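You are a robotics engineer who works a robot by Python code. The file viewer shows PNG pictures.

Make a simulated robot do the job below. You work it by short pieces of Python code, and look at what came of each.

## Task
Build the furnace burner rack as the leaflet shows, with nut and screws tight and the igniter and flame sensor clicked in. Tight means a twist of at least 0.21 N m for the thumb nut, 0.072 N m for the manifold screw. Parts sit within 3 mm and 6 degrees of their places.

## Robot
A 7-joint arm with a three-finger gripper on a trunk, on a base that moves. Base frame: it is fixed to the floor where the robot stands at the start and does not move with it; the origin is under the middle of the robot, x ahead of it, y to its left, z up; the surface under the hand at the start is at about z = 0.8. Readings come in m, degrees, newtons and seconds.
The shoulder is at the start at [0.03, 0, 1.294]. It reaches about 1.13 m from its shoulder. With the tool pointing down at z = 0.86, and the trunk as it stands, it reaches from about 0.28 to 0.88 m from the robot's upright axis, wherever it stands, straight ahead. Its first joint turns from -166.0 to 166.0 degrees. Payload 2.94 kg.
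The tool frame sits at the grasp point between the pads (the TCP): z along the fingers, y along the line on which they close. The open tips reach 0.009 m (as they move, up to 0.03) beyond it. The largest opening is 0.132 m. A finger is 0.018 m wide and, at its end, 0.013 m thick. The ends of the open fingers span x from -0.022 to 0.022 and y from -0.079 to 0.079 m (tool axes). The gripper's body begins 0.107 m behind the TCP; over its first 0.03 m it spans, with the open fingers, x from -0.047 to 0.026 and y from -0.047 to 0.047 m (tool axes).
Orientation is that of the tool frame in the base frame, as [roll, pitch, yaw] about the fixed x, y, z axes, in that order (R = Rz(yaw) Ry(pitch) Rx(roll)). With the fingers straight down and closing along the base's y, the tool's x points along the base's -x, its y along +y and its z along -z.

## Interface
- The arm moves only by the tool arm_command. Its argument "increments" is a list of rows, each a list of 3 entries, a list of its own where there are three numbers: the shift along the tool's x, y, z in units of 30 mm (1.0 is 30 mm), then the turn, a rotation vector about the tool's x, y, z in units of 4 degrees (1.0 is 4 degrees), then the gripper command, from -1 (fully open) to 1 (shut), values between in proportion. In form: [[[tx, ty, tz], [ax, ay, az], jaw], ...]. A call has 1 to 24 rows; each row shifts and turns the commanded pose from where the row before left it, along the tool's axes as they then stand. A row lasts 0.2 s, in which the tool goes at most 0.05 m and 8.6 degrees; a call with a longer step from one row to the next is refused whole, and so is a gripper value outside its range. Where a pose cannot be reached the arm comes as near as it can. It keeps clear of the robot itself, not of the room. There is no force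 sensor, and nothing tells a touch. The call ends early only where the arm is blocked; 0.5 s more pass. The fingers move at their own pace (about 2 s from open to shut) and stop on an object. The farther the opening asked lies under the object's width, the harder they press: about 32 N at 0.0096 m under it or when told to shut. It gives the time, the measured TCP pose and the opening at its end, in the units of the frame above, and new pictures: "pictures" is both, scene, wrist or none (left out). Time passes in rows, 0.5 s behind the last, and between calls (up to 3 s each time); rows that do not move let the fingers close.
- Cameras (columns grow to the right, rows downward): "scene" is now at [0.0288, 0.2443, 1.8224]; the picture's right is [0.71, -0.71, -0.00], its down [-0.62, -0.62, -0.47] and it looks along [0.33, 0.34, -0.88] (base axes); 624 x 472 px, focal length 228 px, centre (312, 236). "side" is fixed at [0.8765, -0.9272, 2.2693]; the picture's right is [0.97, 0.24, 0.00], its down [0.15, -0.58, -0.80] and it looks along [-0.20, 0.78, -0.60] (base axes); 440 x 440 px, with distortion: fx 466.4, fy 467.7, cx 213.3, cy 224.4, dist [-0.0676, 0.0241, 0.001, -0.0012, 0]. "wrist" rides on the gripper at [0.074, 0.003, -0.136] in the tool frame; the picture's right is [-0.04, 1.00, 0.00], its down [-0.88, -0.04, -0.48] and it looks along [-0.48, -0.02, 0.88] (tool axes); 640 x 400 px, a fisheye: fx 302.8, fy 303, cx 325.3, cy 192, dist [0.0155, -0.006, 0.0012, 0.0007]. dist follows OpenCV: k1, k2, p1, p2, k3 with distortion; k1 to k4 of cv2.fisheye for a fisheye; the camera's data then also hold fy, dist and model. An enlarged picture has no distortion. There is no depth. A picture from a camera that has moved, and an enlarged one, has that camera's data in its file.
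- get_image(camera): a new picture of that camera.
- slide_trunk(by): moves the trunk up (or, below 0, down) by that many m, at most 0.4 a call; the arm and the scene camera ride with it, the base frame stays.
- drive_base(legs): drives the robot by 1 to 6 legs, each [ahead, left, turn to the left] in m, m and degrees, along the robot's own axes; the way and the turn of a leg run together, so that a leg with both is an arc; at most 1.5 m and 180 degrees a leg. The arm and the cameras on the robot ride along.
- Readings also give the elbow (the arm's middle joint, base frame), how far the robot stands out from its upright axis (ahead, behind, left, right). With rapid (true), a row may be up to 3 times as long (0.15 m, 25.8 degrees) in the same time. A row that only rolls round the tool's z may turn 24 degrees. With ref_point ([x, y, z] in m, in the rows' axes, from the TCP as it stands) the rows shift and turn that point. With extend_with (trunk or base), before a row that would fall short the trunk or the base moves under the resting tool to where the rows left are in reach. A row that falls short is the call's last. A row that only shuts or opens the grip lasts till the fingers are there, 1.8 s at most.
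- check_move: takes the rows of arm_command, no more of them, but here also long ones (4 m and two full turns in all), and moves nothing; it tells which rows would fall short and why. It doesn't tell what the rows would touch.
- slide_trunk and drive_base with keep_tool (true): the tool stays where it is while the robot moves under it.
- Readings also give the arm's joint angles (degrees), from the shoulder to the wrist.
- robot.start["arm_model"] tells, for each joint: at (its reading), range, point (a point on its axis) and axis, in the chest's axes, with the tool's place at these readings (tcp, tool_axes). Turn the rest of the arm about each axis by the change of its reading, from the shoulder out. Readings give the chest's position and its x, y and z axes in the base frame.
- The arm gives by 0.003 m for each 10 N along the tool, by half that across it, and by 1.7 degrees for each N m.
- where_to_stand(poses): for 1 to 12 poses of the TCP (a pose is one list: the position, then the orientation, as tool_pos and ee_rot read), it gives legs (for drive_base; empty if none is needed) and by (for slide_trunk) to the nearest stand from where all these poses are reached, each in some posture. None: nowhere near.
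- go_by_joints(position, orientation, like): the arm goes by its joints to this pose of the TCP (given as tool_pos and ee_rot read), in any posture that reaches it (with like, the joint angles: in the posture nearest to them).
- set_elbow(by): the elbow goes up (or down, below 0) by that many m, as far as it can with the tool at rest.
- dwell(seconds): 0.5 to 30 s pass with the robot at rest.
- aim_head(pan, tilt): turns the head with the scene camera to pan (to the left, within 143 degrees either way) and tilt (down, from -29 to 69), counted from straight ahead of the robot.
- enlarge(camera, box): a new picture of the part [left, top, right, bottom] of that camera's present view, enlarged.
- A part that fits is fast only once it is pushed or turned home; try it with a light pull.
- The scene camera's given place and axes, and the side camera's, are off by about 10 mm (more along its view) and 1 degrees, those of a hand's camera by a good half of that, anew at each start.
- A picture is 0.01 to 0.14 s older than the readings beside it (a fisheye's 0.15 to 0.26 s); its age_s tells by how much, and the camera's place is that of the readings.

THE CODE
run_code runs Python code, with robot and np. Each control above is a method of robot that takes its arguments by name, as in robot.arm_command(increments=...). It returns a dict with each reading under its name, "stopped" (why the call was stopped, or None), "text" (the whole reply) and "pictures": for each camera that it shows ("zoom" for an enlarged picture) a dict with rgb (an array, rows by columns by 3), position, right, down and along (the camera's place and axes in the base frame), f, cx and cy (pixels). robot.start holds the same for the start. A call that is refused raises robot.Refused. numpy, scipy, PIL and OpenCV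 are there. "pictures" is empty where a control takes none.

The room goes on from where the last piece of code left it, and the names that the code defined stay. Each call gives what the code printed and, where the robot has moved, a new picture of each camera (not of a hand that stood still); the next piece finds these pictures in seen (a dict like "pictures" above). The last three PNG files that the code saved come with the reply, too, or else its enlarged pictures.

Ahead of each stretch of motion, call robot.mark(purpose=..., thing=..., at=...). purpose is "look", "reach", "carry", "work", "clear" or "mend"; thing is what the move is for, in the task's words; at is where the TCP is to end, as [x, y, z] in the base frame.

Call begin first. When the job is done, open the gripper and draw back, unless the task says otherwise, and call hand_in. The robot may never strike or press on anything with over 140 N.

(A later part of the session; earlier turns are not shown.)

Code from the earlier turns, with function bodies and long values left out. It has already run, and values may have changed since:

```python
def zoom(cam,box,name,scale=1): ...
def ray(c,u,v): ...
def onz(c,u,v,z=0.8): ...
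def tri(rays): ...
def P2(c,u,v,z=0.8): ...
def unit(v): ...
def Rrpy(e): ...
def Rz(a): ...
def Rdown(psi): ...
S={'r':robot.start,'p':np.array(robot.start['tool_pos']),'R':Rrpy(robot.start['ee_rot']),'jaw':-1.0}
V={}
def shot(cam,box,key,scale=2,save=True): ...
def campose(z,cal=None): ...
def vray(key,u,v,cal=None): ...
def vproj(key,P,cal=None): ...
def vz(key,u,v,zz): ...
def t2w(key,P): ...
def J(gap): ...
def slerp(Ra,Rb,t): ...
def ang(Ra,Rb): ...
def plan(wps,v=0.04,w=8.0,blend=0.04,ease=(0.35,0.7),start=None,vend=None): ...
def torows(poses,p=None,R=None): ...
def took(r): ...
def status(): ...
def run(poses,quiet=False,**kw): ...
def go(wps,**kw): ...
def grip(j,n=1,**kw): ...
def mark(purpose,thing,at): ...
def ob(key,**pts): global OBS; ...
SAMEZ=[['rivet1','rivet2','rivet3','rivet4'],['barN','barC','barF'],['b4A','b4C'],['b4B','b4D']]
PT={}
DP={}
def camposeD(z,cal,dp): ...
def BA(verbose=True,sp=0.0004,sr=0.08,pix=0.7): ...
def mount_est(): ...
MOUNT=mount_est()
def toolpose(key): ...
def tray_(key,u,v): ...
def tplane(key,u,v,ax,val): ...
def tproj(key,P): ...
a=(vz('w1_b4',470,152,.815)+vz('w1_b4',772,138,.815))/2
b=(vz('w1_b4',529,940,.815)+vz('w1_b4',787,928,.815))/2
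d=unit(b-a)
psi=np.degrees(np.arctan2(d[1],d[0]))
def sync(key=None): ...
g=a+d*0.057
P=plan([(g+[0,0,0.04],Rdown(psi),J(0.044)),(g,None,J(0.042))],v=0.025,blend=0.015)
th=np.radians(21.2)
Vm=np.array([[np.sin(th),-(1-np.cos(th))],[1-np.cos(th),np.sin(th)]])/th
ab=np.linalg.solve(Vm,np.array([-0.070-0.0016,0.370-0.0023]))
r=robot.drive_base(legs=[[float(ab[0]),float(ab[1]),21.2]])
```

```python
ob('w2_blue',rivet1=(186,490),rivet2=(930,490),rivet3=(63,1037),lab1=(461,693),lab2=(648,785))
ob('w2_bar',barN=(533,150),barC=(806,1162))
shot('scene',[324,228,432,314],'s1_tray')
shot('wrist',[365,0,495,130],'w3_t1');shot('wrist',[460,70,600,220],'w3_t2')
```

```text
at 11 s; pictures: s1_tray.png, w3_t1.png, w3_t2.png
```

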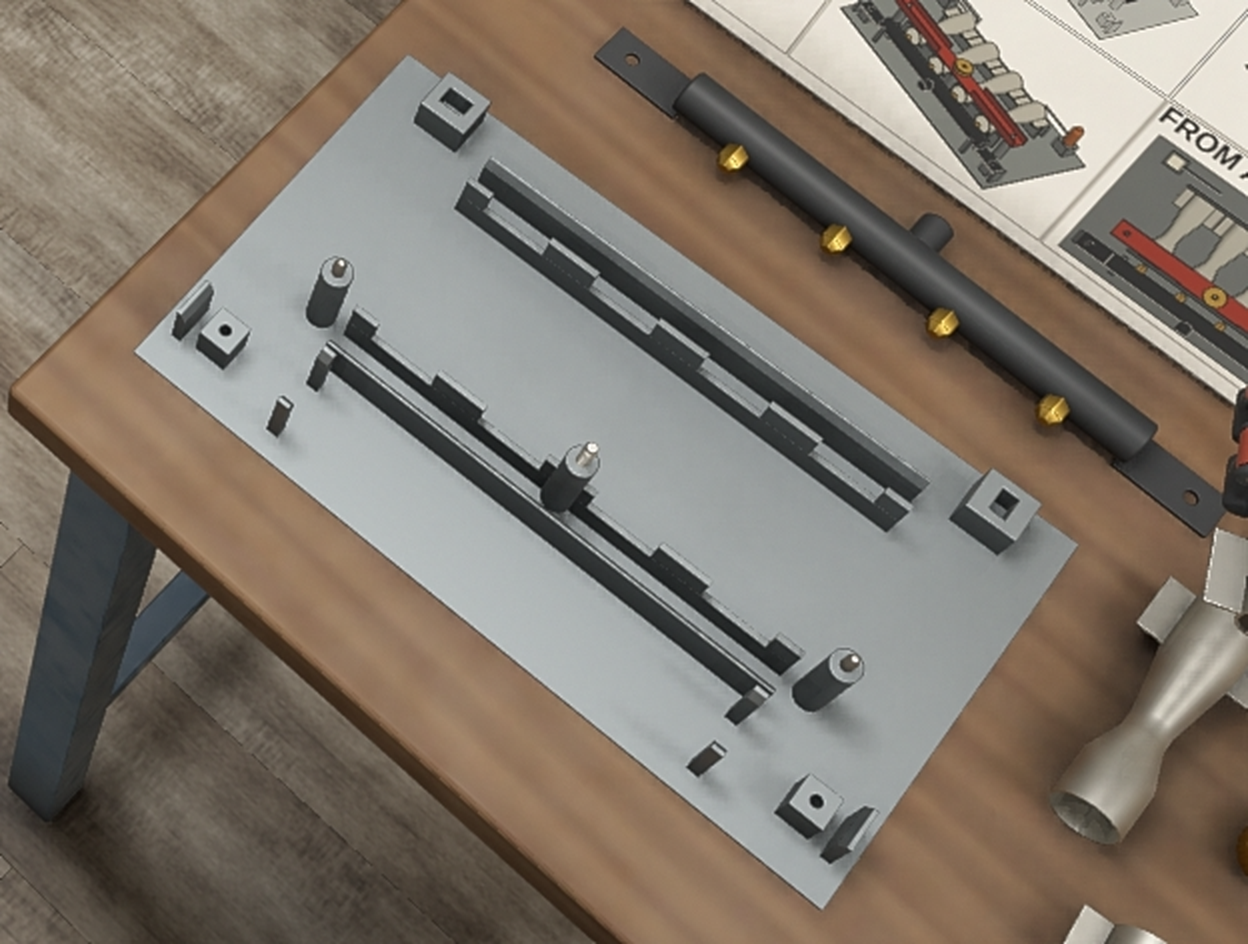

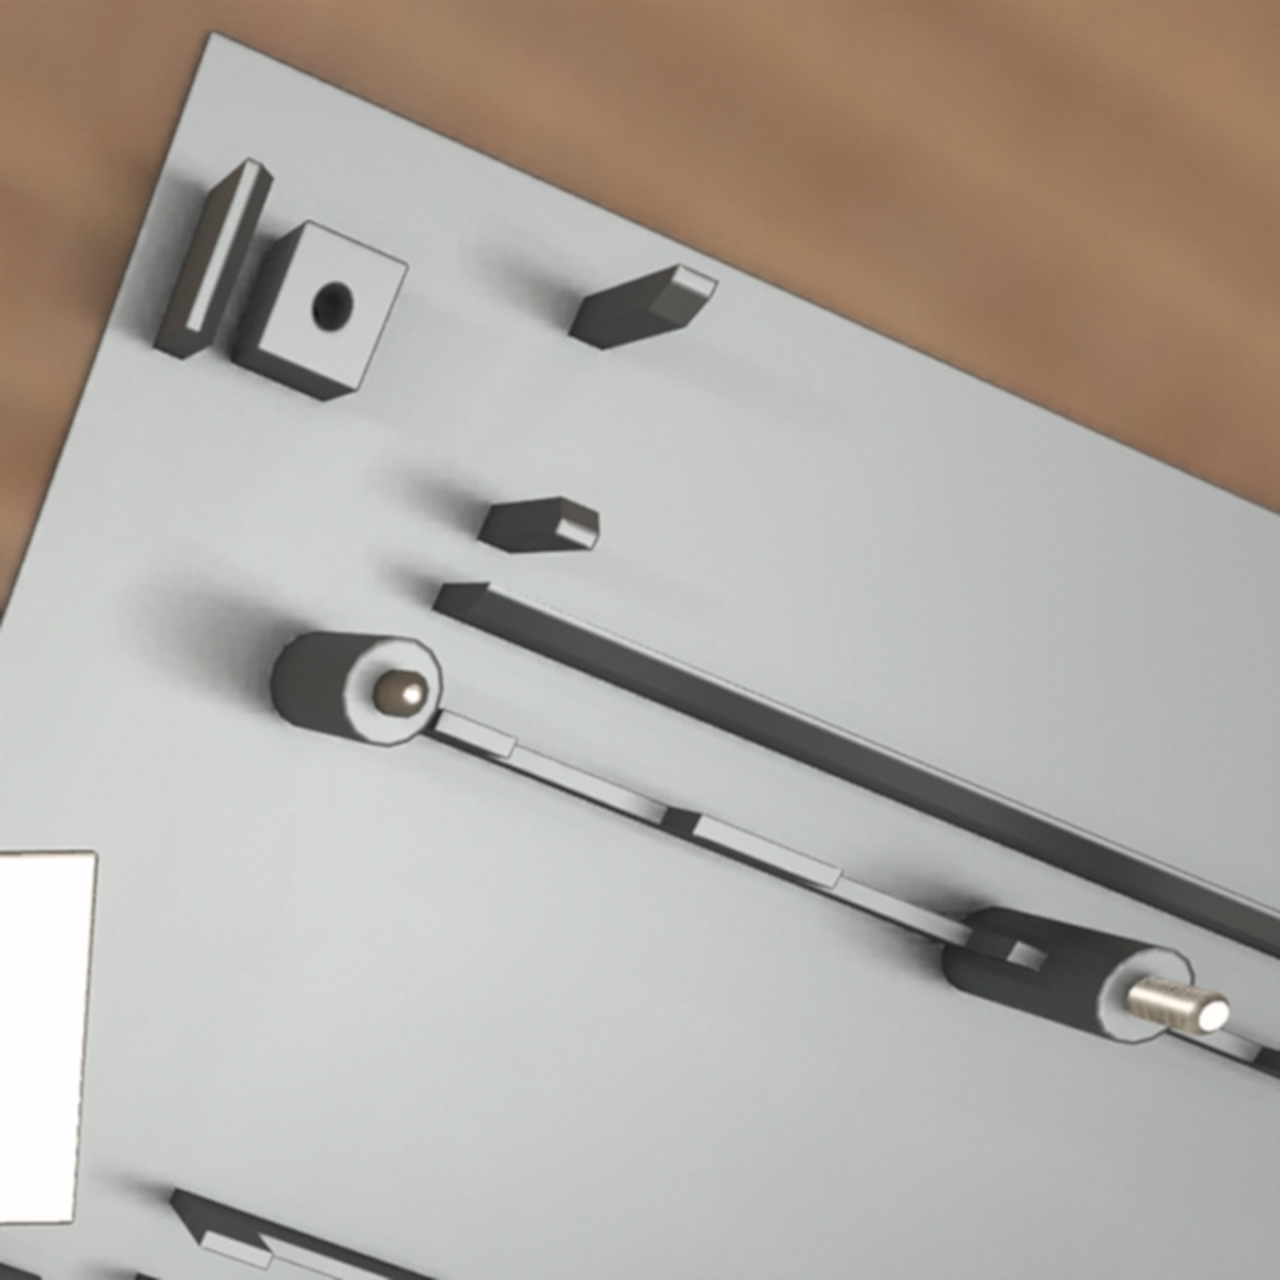

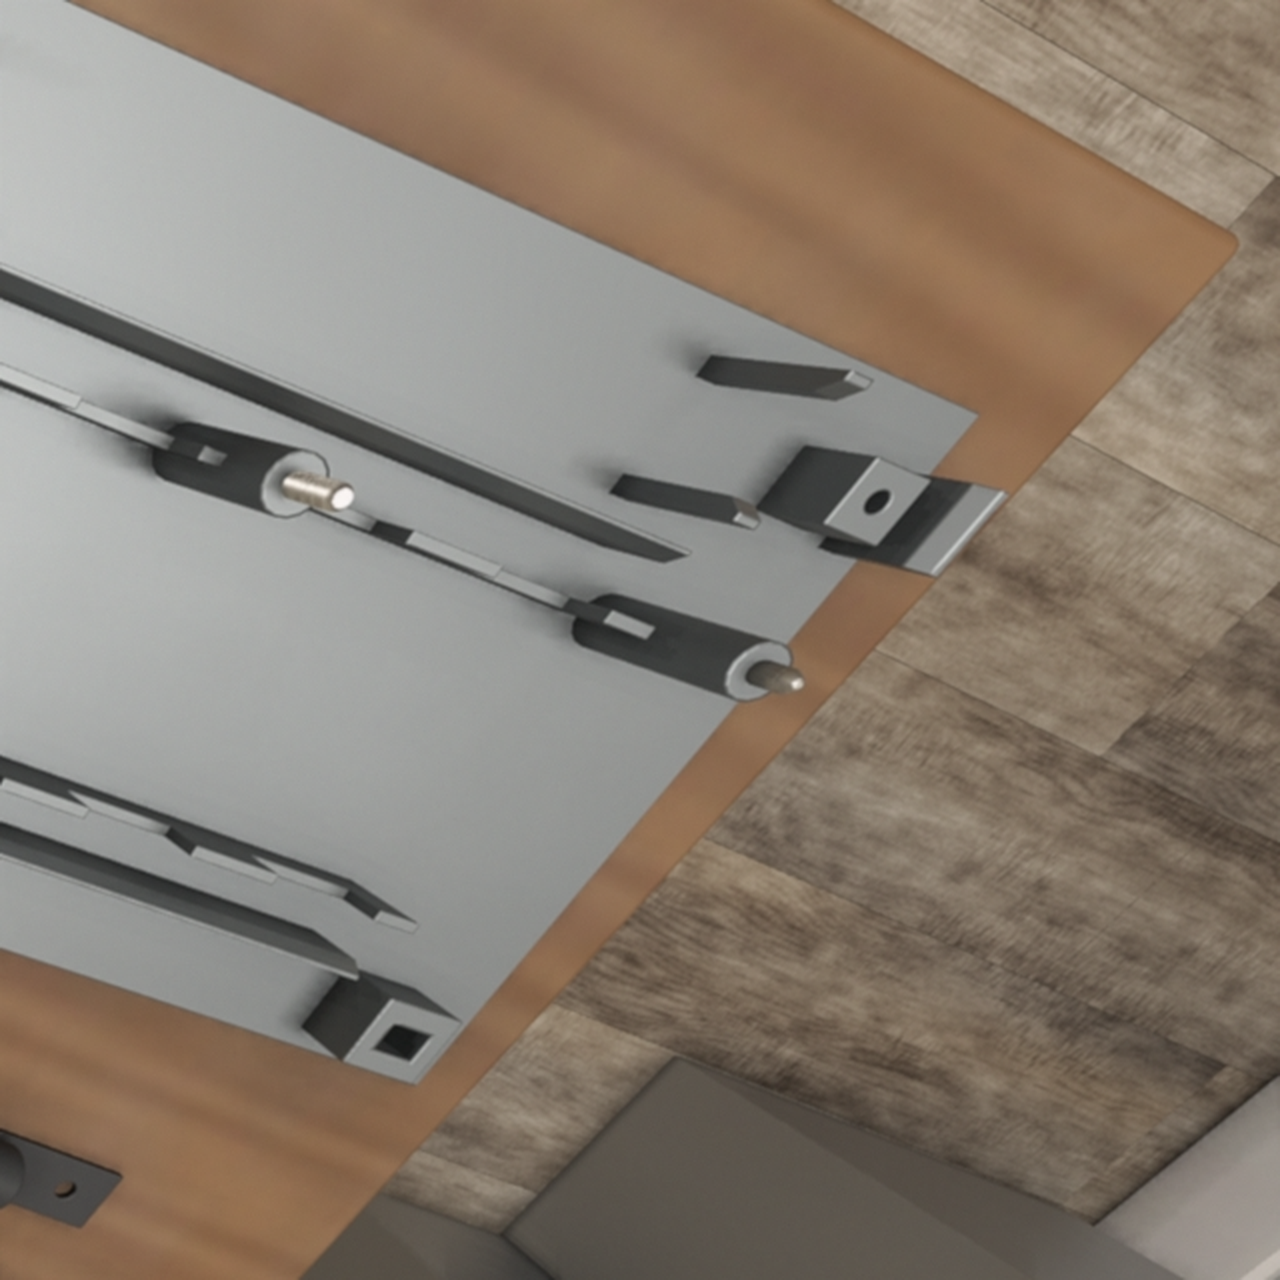

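```python
ob('s0_3',FL=(39,612),FR=(795,885),BR=(974,494),BL=(264,262),holeL=(111,560),holeR=(756,789),stud=(455,537),pinR=(739,642),pinL=(187,453),manL=(485,198),manR=(1070,421))
ob('s1_tray',FL=(134,352),FR=(823,908),BR=(1077,545),BL=(408,56),holeL=(225,330),holeR=(817,801),stud=(591,447),pinR=(854,660),pinL=(342,263),manL=(632,59),manR=(1191,497))
ob('w3_t1',FR=(212,32),holeR=(333,306),stud=(1213,1015),pinR=(414,693))
ob('w3_t2',FL=(978,414),holeL=(877,501),stud=(343,497),pinL=(799,684),manL=(66,1189))
shot('wrist',[370,100,540,245],'w3_t3');shot('wrist',[130,100,275,215],'w3_block');shot('wrist',[185,0,330,145],'w3_nut')
```

```text
at 11 s; pictures: w3_t3.png, w3_block.png, w3_nut.png
```

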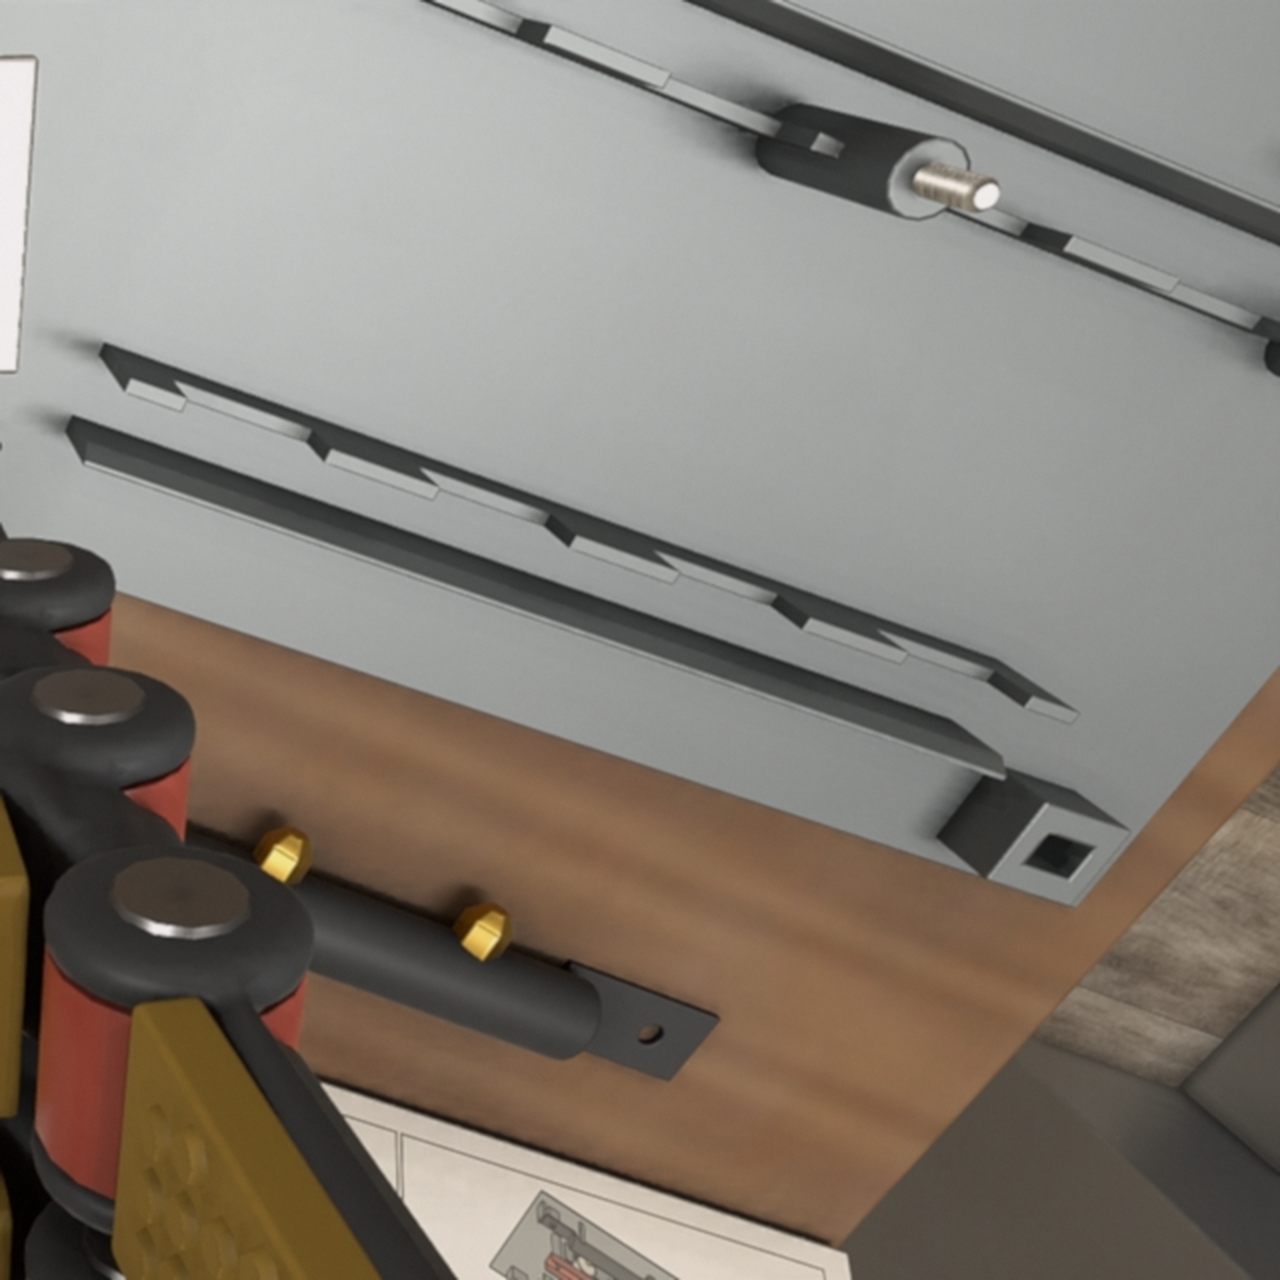

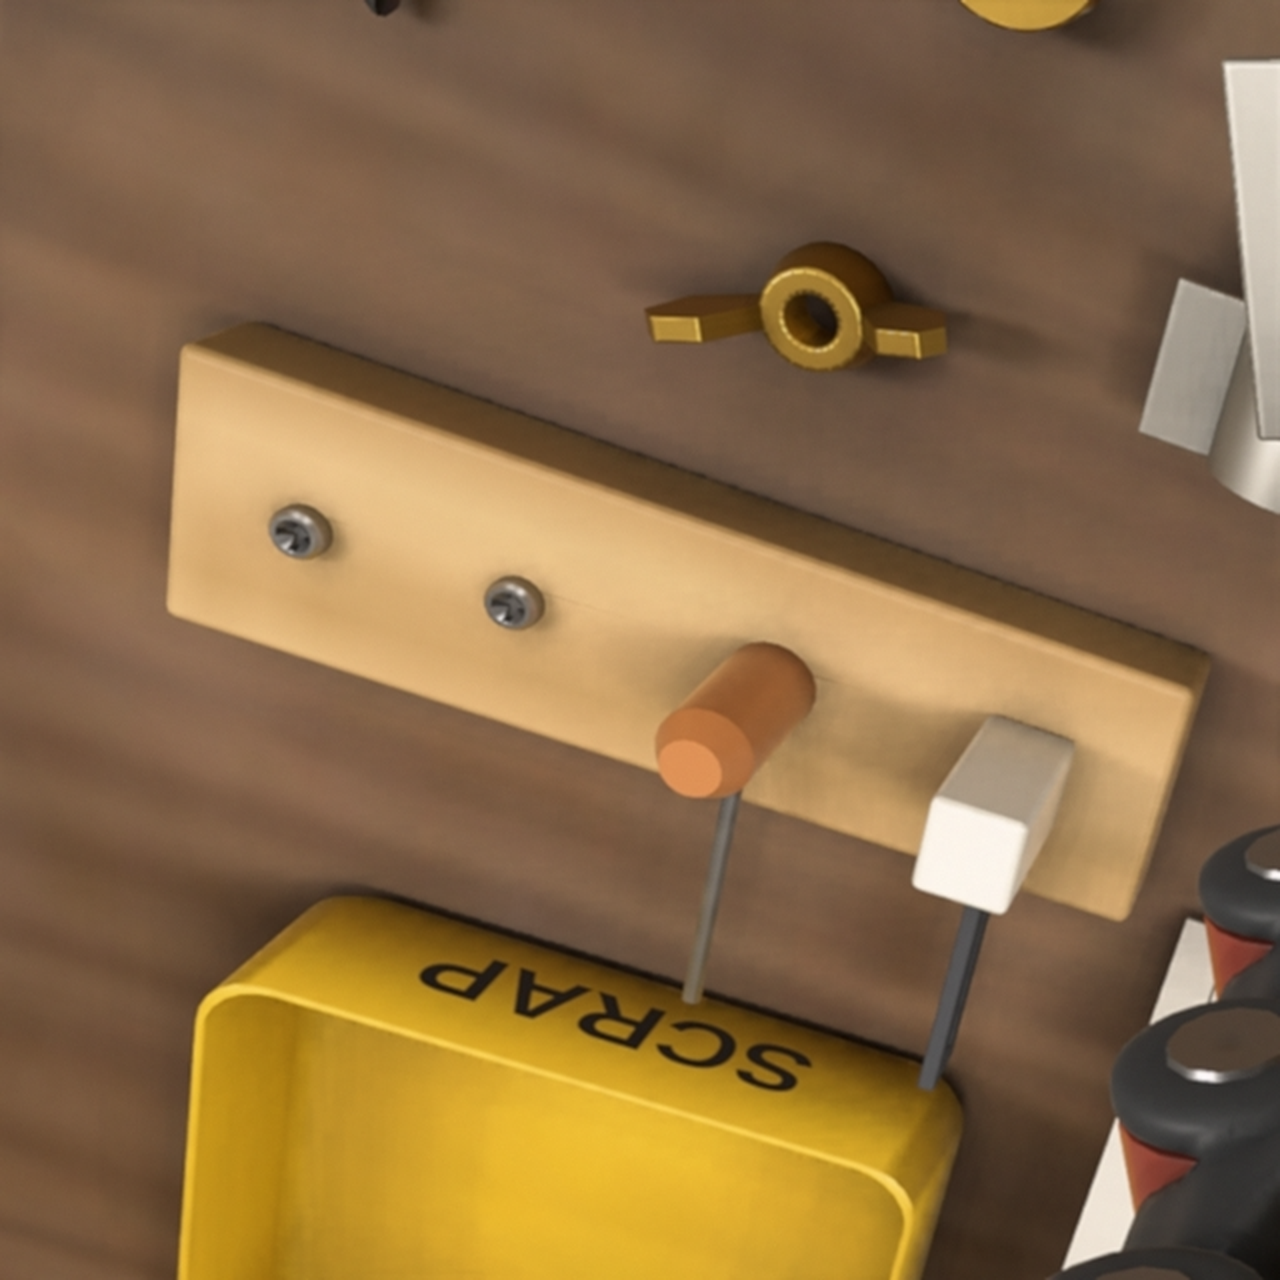

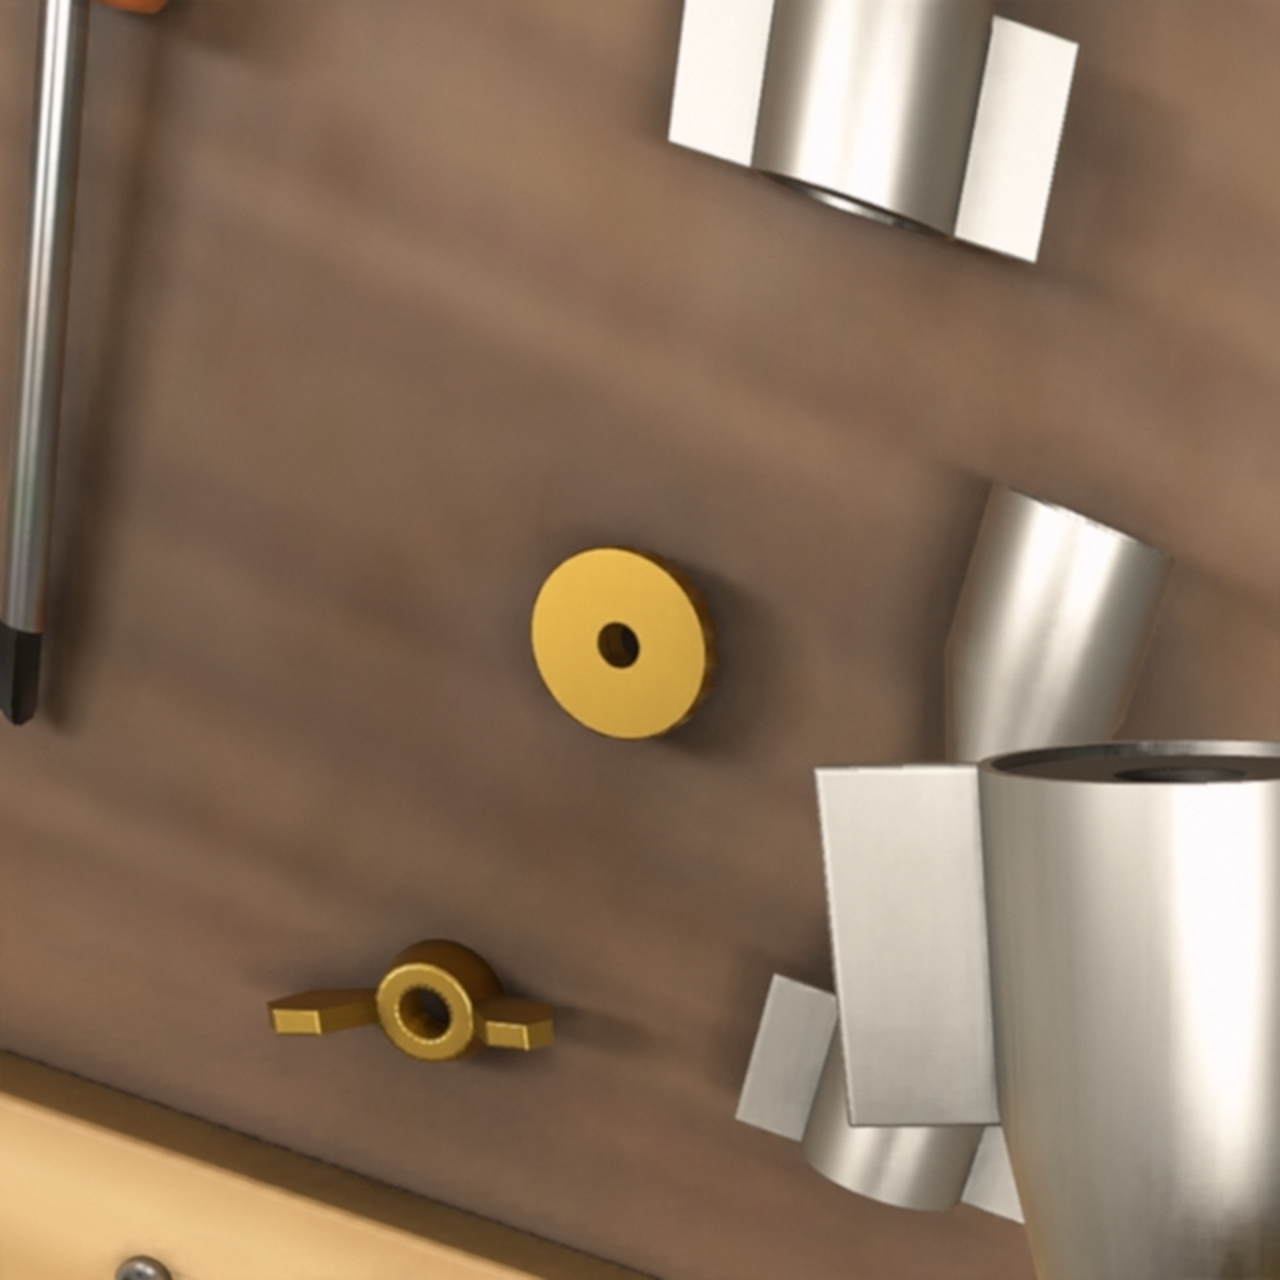

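```python
ob('w3_t3',stud=(987,195),manL=(651,1033))
ob('w3_block',wing=(810,319),sensTop=(689,766),scr1=(512,606),scr2=(296,536))
ob('w3_nut',wing=(425,1013),nut=(618,645),b2A=(669,141),b2B=(1034,263),b2D=(1078,44),b1A=(736,1117),b1C=(775,974))
ob('s0_4',wing=(450,515),nut=(349,630),sensTop=(494,338),scr1=(581,415),scr2=(659,443),b1A=(327,472),b1C=(304,523),b1B=(211,432),b1D=(188,480),b2A=(307,770),b2C=(290,828),b2B=(179,734),b2D=(161,792),b3A=(939,640),b3C=(897,678),b3B=(841,556),b3D=(798,595))
shot('scene',[400,270,504,350],'s1_parts');shot('scene',[430,310,540,395],'s1_parts2');shot('wrist',[70,0,200,125],'w3_b3')
```

```text
at 11 s; pictures: s1_parts.png, s1_parts2.png, w3_b3.png
```

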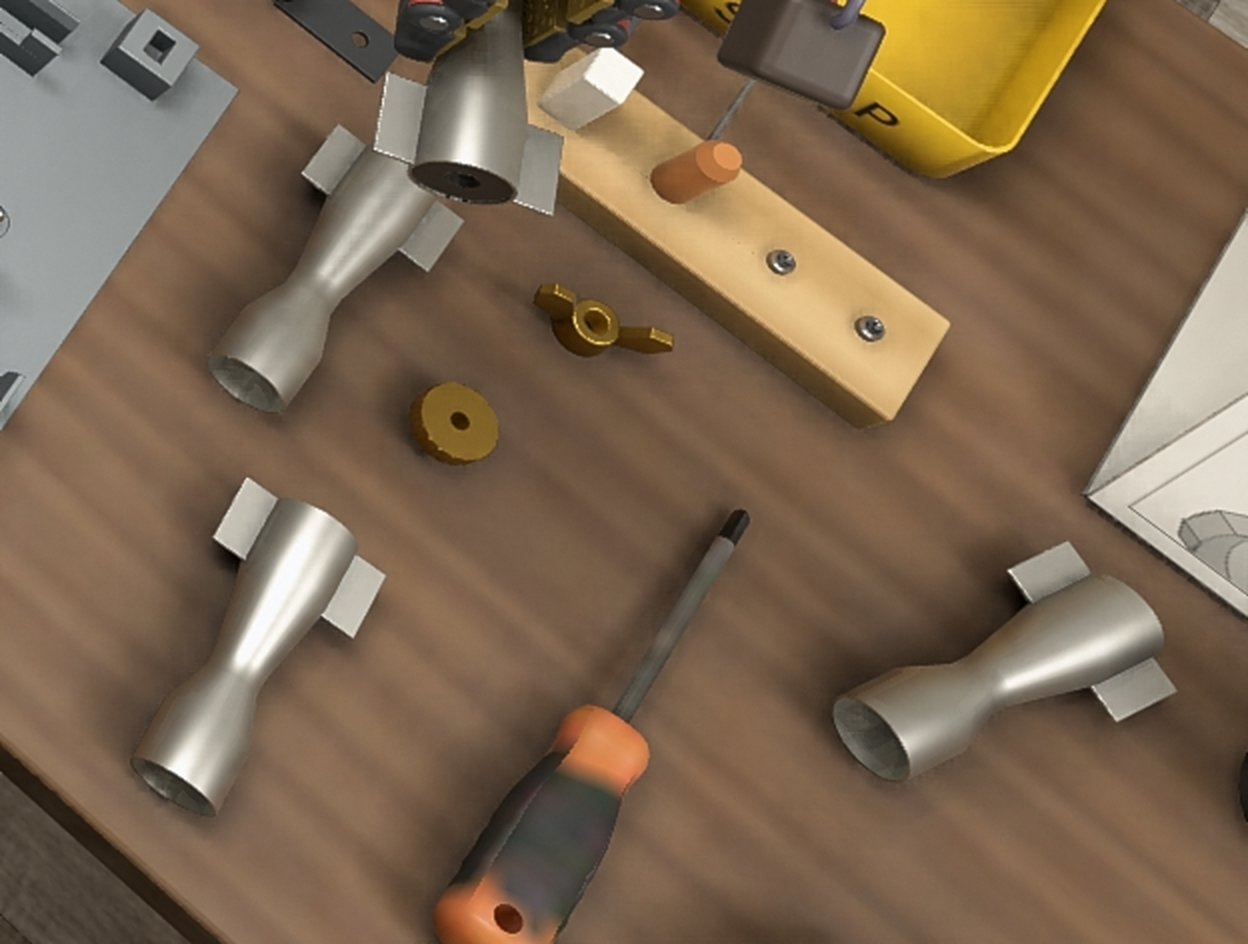

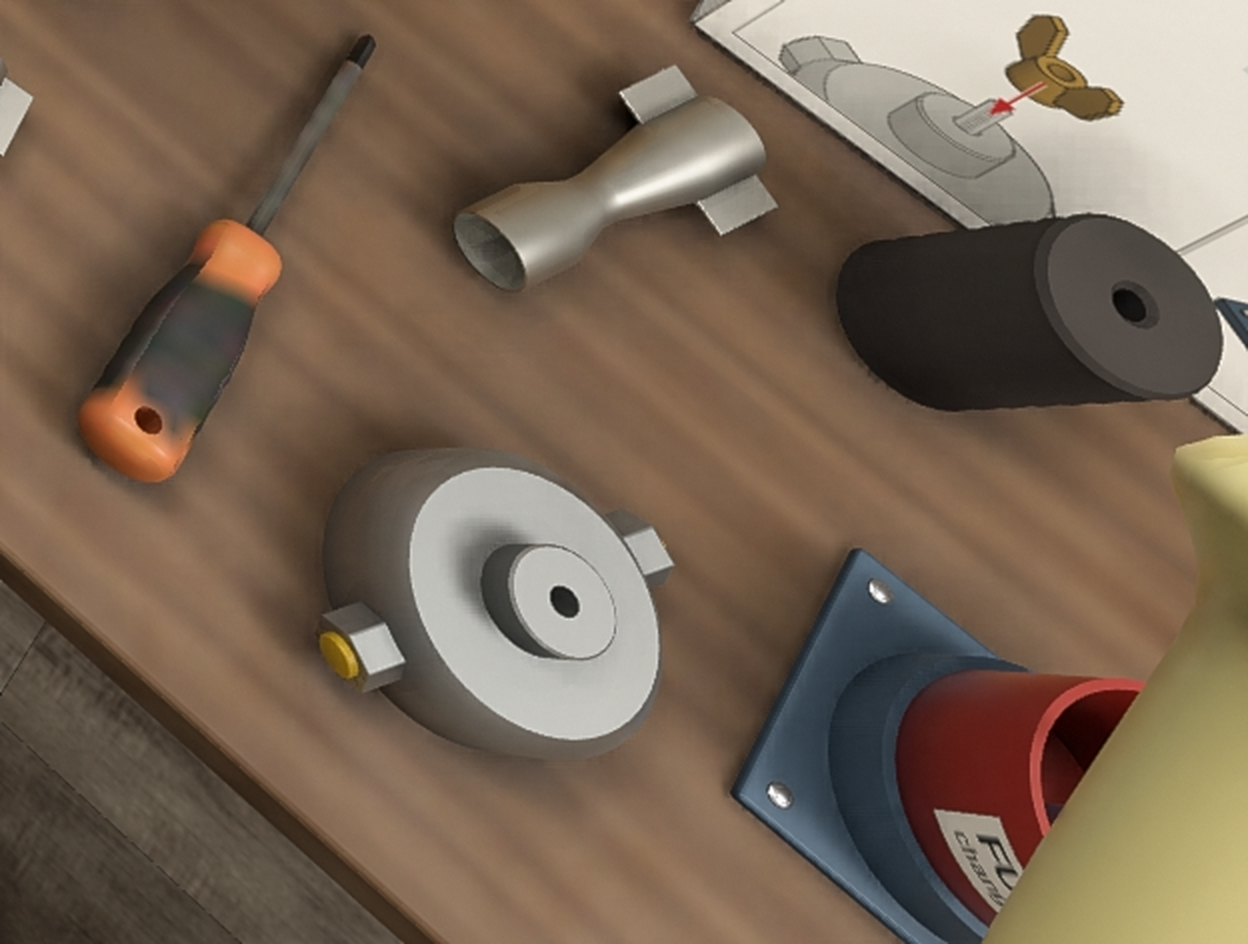

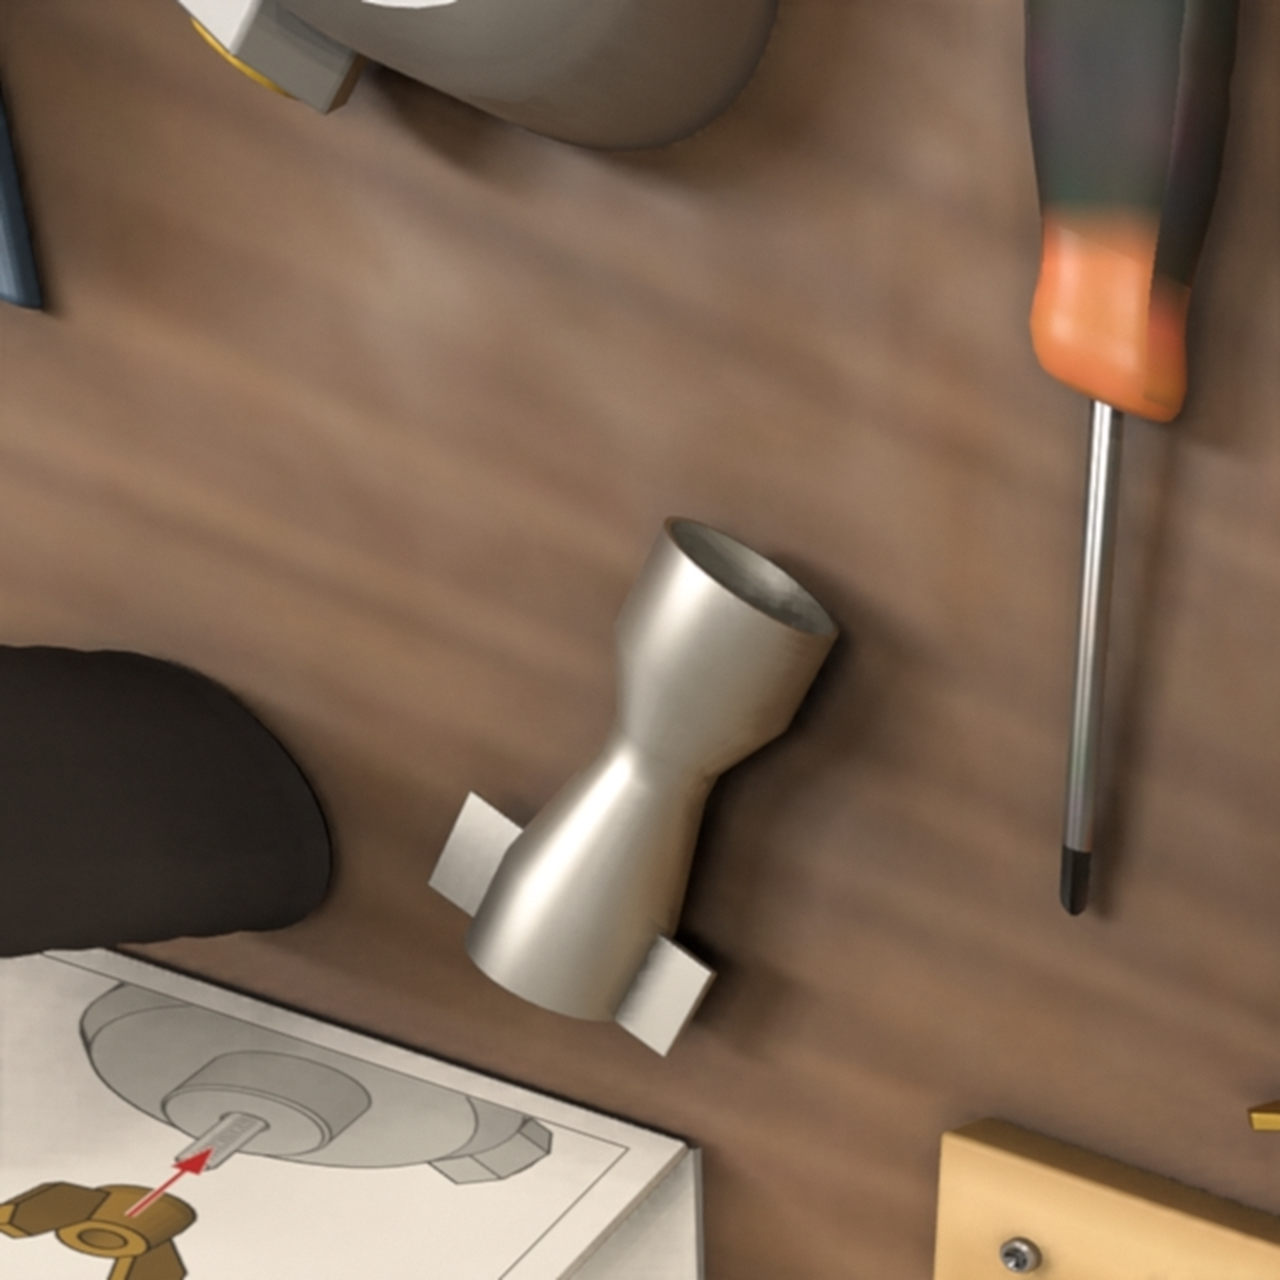

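```python
ob('s1_parts',wing=(597,319),nut=(459,421),sensTop=(727,158),scr1=(783,260),scr2=(873,327),b1A=(464,223),b1C=(428,270),b1B=(339,125),b1D=(302,171),b2A=(386,576),b2C=(353,638),b2B=(247,478),b2D=(214,538),b3A=(1176,691),b3C=(1118,720),b3B=(1069,542),b3D=(1007,570),BR=(238,90),manR=(360,39),sdTip=(744,512),sdHole=(508,918))
ob('s1_parts2',b3A=(778,206),b3C=(723,235),b3B=(675,65),b3D=(619,93),rivet2=(780,795),rivet4=(880,590),headHole=(565,602),sdTip=(371,37),sdHole=(148,419))
ob('s0_7',headHole=(830,639),sdTip=(656,264),sdHole=(491,633))
ob('w3_b3',b3A=(429,882),b3C=(471,792),b3B=(664,1055),b3D=(713,973),sdTip=(1073,913),scr2=(1016,1256))
ob('w3_nut',sdTip=(18,723))
# rail features
ob('w3_t3',r0=(182,411),r1a=(324,460),r1b=(435,498),r2a=(568,545),r2b=(675,582),r3a=(802,628),r3b=(902,662),r4=(1025,709),sockL=(1059,856),wallBR=(83,465),wallBL=(1003,779))
SAMEZ+=[['FL','FR','BR','BL'],['holeL','holeR'],['pinL','pinR'],['manL','manR'],['scr1','scr2'],['b1A','b1C'],['b1B','b1D'],['b2A','b2C'],['b2B','b2D'],['b3A','b3C'],['b3B','b3D']]
MOUNT=mount_est()
out=BA()
for n,v in out.items(): print(n,*v)
```

```text
s0_3 rms 0.33 []
s0_4 rms 0.33 []
s0_5 rms 0.38 []
s0_7 rms 0.18 []
s1_parts rms 0.37 []
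s1_parts2 rms 0.26 []
s1_tray rms 0.30 []
w0_b4 rms 0.31 []
w0_bar1 rms 0.17 []
w0_bar2 rms 0.10 []
w0_blue rms 0.35 []
w1_b4 rms 0.18 []
w1_bar rms 0.14 []
w1_blue rms 0.30 []
w2_bar rms 0.13 []
w2_blue rms 0.24 []
w3_b3 rms 0.36 []
w3_block rms 0.33 []
w3_nut rms 0.23 []
w3_t1 rms 0.12 []
w3_t2 rms 0.23 []
w3_t3 rms 0.15 []
wrist [-1.2216 -4.5109  1.2119] [-0.3418  0.2631 -0.3472] +- [0.4651 0.5105 0.9169] [0.1205 0.0911 0.0851]
scene [-6.7809 -7.4469 12.6638] [-0.1367 -0.0683 -1.0901] +- [1.5375 2.1646 1.2185] [0.1275 0.1032 0.0879]
side [-0. -0. -0.] [-0.  0. -0.] +- [ 8.  8. 15.] [0.9 0.9 0.9]
('scene', 0) [-0.0656 -0.0011  0.0849] [-0.0204  0.0013  0.0129]
('scene', 4) [ 0.054   0.0481 -0.0843] [ 0.0172  0.0038 -0.0061]
('wrist', 0) [-0.1108 -0.3651  0.4245] [-0.058 -0.004 -0.015]
('wrist', 1) [ 0.1502  1.4551 -0.9677] [ 0.061  -0.043   0.0665]
('wrist', 2) [-0.1134 -0.0518  0.0612] [-0.0078  0.0075  0.0151]
('wrist', 4) [ 0.069  -0.1868  0.1174] [ 0.0007  0.0534 -0.0518]
rivet1 [0.5274 0.1854 0.8032] [0.6185 0.5094 1.0473]
barC [0.6597 0.0536 0.7982] [0.8615 0.5997 1.2343]
b4A [0.5402 0.1334 0.8126] [0.6305 0.5125 1.259 ]
b4B [0.5633 0.0852 0.8137] [0.6924 0.5364 1.531 ]
b4C [0.5641 0.1449 0.8127] [0.6587 0.5236 1.2636]
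b4D [0.587  0.0967 0.8137] [0.7515 0.5333 1.5384]
lab1 [0.5347 0.2069 0.8406] [0.5927 0.5274 1.0297]
lab2 [0.5347 0.2069 0.8666] [0.5764 0.512  0.9811]
rivet3 [0.605  0.2183 0.8032] [0.7055 0.5606 1.0549]
rivet2 [0.4899 0.2742 0.8032] [0.6205 0.5491 1.0369]
barN [0.5442 0.005  0.7983] [0.6861 0.6233 1.212 ]
barF [0.7752 0.1024 0.7982] [1.1392 0.6859 1.2383]
cupstud [0.5474 0.2463 0.9495] [0.7293 0.6636 1.3726]
rivet4 [0.5676 0.3072 0.8032] [0.8457 0.6457 1.0601]
FL [0.1272 0.9615 0.7976] [1.1241 1.2243 1.2538]
FR [0.2753 0.6447 0.7976] [0.7828 0.7597 1.2499]
BR [0.4552 0.7293 0.7976] [1.0992 0.8778 1.2632]
BL [0.3068 1.0454 0.7976] [1.3042 1.3764 1.2659]
holeL [0.1622 0.9492 0.8162] [1.0667 1.176  1.2405]
holeR [0.2878 0.6802 0.8162] [0.7821 0.768  1.2418]
stud [0.263  0.8325 0.8589] [0.8761 0.9552 1.2536]
pinR [0.316  0.7187 0.853 ] [0.7679 0.7724 1.2099]
pinL [0.2101 0.9456 0.853 ] [1.013  1.1311 1.2042]
manL [0.4022 1.0038 0.7981] [1.136  1.3482 1.4595]
manR [0.512  0.7278 0.7981] [1.0891 0.8778 1.4734]
wing [0.5195 0.6021 0.8094] [0.9941 0.7144 1.7291]
sensTop [0.573  0.6327 0.8546] [1.2745 0.7342 1.8744]
scr1 [0.5911 0.5936 0.8199] [1.0268 0.7283 1.4651]
scr2 [0.605  0.5611 0.8198] [1.0357 0.721  1.4607]
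nut [0.4487 0.5923 0.8105] [0.8223 0.7012 1.5322]
b2A [0.3902 0.5589 0.8113] [0.7314 0.6906 1.331 ]
b2B [0.3648 0.6062 0.811 ] [0.7475 0.7046 1.2518]
b2D [0.3414 0.5934 0.811 ] [0.7352 0.7041 1.2491]
b1A [0.4959 0.6521 0.8111] [0.9394 0.7513 1.5327]
b1C [0.4716 0.6419 0.8111] [0.881  0.7338 1.5302]
b1B [0.4748 0.7012 0.8109] [1.2396 0.9178 1.848 ]
b1D [0.4509 0.6914 0.8109] [1.1964 0.9169 1.847 ]
b2C [0.3671 0.546  0.8112] [0.8779 0.7311 1.3501]
b3A [0.6214 0.4196 0.8115] [0.9253 0.6596 1.3063]
b3C [0.5954 0.4203 0.8115] [0.8866 0.6502 1.3052]
b3B [0.6231 0.4731 0.8112] [0.9659 0.6862 1.3445]
b3D [0.596  0.474  0.8111] [0.922  0.6746 1.3432]
sdTip [0.5299 0.5257 0.8004] [0.9115 0.696  1.4742]
sdHole [0.3527 0.4555 0.8275] [0.9739 0.6444 1.8388]
headHole [0.4333 0.3614 0.8534] [1.078  0.6368 1.8797]
at 11 s; pictures: none, as the robot has not moved
```

```python
def trayframe():
    global TO,TR,TPSI
    dl=unit((PT['holeL']-PT['holeR']+PT['pinL']-PT['pinR']+PT['FL']-PT['FR'])*[1,1,0]);dn=np.array([dl[1],-dl[0],0])
    TR=np.c_[dn,dl,[0,0,1]];TO=np.r_[((PT['stud']*2+PT['pinL']+PT['pinR'])/4)[:2],0];TPSI=np.degrees(np.arctan2(dn[1],dn[0]))
def T(p): return (np.array(p)-TO)@TR
def W(a,b,z): return TO+TR@np.array([a,b,z])
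trayframe();print(TO,TPSI)
def vray(key,u,v,cal=None):
    z=V[key];s=z['scale'];u=(u+.5)/s-.5;v=(v+.5)/s-.5
    o,M=camposeD(z,cal,DP.get((z['cam'],z['pose_id'])));return o,unit(M@np.array([(u-z['cx'])/z['f'],(v-z['cy'])/z['f'],1]))
def vproj(key,P,cal=None):
    z=V[key];s=z['scale'];o,M=camposeD(z,cal,DP.get((z['cam'],z['pose_id'])));q=(np.atleast_2d(P)-o)@M
    uv=np.c_[q[:,0]/q[:,2]*z['f']+z['cx'],q[:,1]/q[:,2]*z['f']+z['cy']]
    return np.squeeze((uv+.5)*s-.5)
def tray_(key,u,v):
    z=V[key];s=z['scale'];u=(u+.5)/s-.5;v=(v+.5)/s-.5
    tp,tR=toolpose(key);o,M=campose(z);d=unit(M@np.array([(u-z['cx'])/z['f'],(v-z['cy'])/z['f'],1]));return tR.T@(o-tp),tR.T@d
def tproj(key,P):
    tp,tR=toolpose(key);z=V[key];o,M=campose(z);q=(tp+np.atleast_2d(P)@tR.T-o)@M
    return np.squeeze((np.c_[q[:,0]/q[:,2]*z['f']+z['cx'],q[:,1]/q[:,2]*z['f']+z['cy']]+.5)*z['scale']-.5)
def above(key,u,v,p):
    o,d=vray(key,u,v);t=(p[:2]-o[:2])@d[:2]/(d[:2]@d[:2]);return o+t*d
for n in ['FL','FR','BL','BR','holeL','holeR','pinL','pinR','stud']: print(n,T(PT[n]))
zf=PT['FL'][2]
for nm,k,bot,top in [('rearcomb F','w3_t3',(105,342),(130,379)),('rearcomb B','w3_t3',(100,354),(125,392)),('backwall F','w3_t3',(73,415),(86,460)),('backwall B','w3_t3',(66,431),(83,466)),('frontwall B','w3_t1',(432,607),(486,590)),('frontwall F','w3_t1',(443,584),(490,582)),('backwall L','w3_t3',(952,717),(1002,757)),('frontwall L','w3_t2',(667,562),(690,555))]:
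    p=vz(k,*bot,zf);print(nm,T(p),T(above(k,*top,p)))
for k,uv in [('w3_t3',(182,411)),('w3_t3',(324,460)),('w3_t3',(435,498)),('w3_t3',(568,545)),('w3_t3',(675,582)),('w3_t3',(802,628)),('w3_t3',(902,662)),('w3_t3',(1025,709)),('w3_t1',(510,757)),('w3_t1',(694,831)),('w3_t1',(836,889)),('w3_t1',(1007,961)),('w3_t3',(1063,252)),('w3_t3',(1171,291))]:
    print(T(vz(k,*uv,0.818)),T(vz(k,*uv,0.820)))
shot('wrist',[375,105,445,175],'w3_t4');shot('scene',[355,238,415,284],'s1_rail')
```

```text
[0.263  0.8323 0.    ] 25.029278066528196
FL [-0.0684  0.1746  0.7976]
FR [-0.0683 -0.1752  0.7976]
BL [0.1298 0.1746 0.7976]
BR [ 0.1306 -0.1746  0.7976]
holeL [-0.0419  0.1486  0.8162]
holeR [-0.0419 -0.1483  0.8162]
pinL [-0.     0.125  0.853]
pinR [-0.0001 -0.1253  0.853 ]
stud [0.0001 0.0001 0.8589]
rearcomb F [ 0.0811 -0.112   0.7976] [ 0.0813 -0.1121  0.8251]
rearcomb B [ 0.0838 -0.1119  0.7976] [ 0.0839 -0.112   0.8254]
backwall F [ 0.0976 -0.1119  0.7976] [ 0.0993 -0.1132  0.8244]
backwall B [ 0.1013 -0.1119  0.7976] [ 0.1016 -0.1121  0.8205]
frontwall B [-0.0149 -0.1122  0.7976] [-0.0172 -0.113   0.8229]
frontwall F [-0.0183 -0.1121  0.7976] [-0.0185 -0.1122  0.8204]
backwall L [0.0971 0.1123 0.7976] [0.0976 0.1121 0.8167]
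frontwall L [-0.0168  0.1303  0.7976] [-0.0195  0.13    0.8022]
[ 0.0852 -0.0972  0.818 ] [ 0.0848 -0.0979  0.82  ]
[ 0.0851 -0.0653  0.818 ] [ 0.0847 -0.0661  0.82  ]
[ 0.0849 -0.0397  0.818 ] [ 0.0845 -0.0407  0.82  ]
[ 0.085  -0.0081  0.818 ] [ 0.0846 -0.0093  0.82  ]
[0.0849 0.0178 0.818 ] [0.0845 0.0165 0.82  ]
[0.0852 0.0497 0.818 ] [0.0848 0.0482 0.82  ]
[0.0849 0.0751 0.818 ] [0.0845 0.0734 0.82  ]
[0.0857 0.1079 0.818 ] [0.0853 0.106  0.82  ]
[ 0.001  -0.0971  0.818 ] [ 0.0011 -0.0978  0.82  ]
[ 0.001  -0.0649  0.818 ] [ 0.0011 -0.0658  0.82  ]
[ 0.0012 -0.0393  0.818 ] [ 0.0012 -0.0403  0.82  ]
[ 0.0016 -0.0073  0.818 ] [ 0.0017 -0.0085  0.82  ]
[0.0017 0.0499 0.818 ] [0.0018 0.0484 0.82  ]
[0.001  0.0749 0.818 ] [0.0011 0.0732 0.82  ]
at 11 s; pictures: w3_t4.png, s1_rail.png
```

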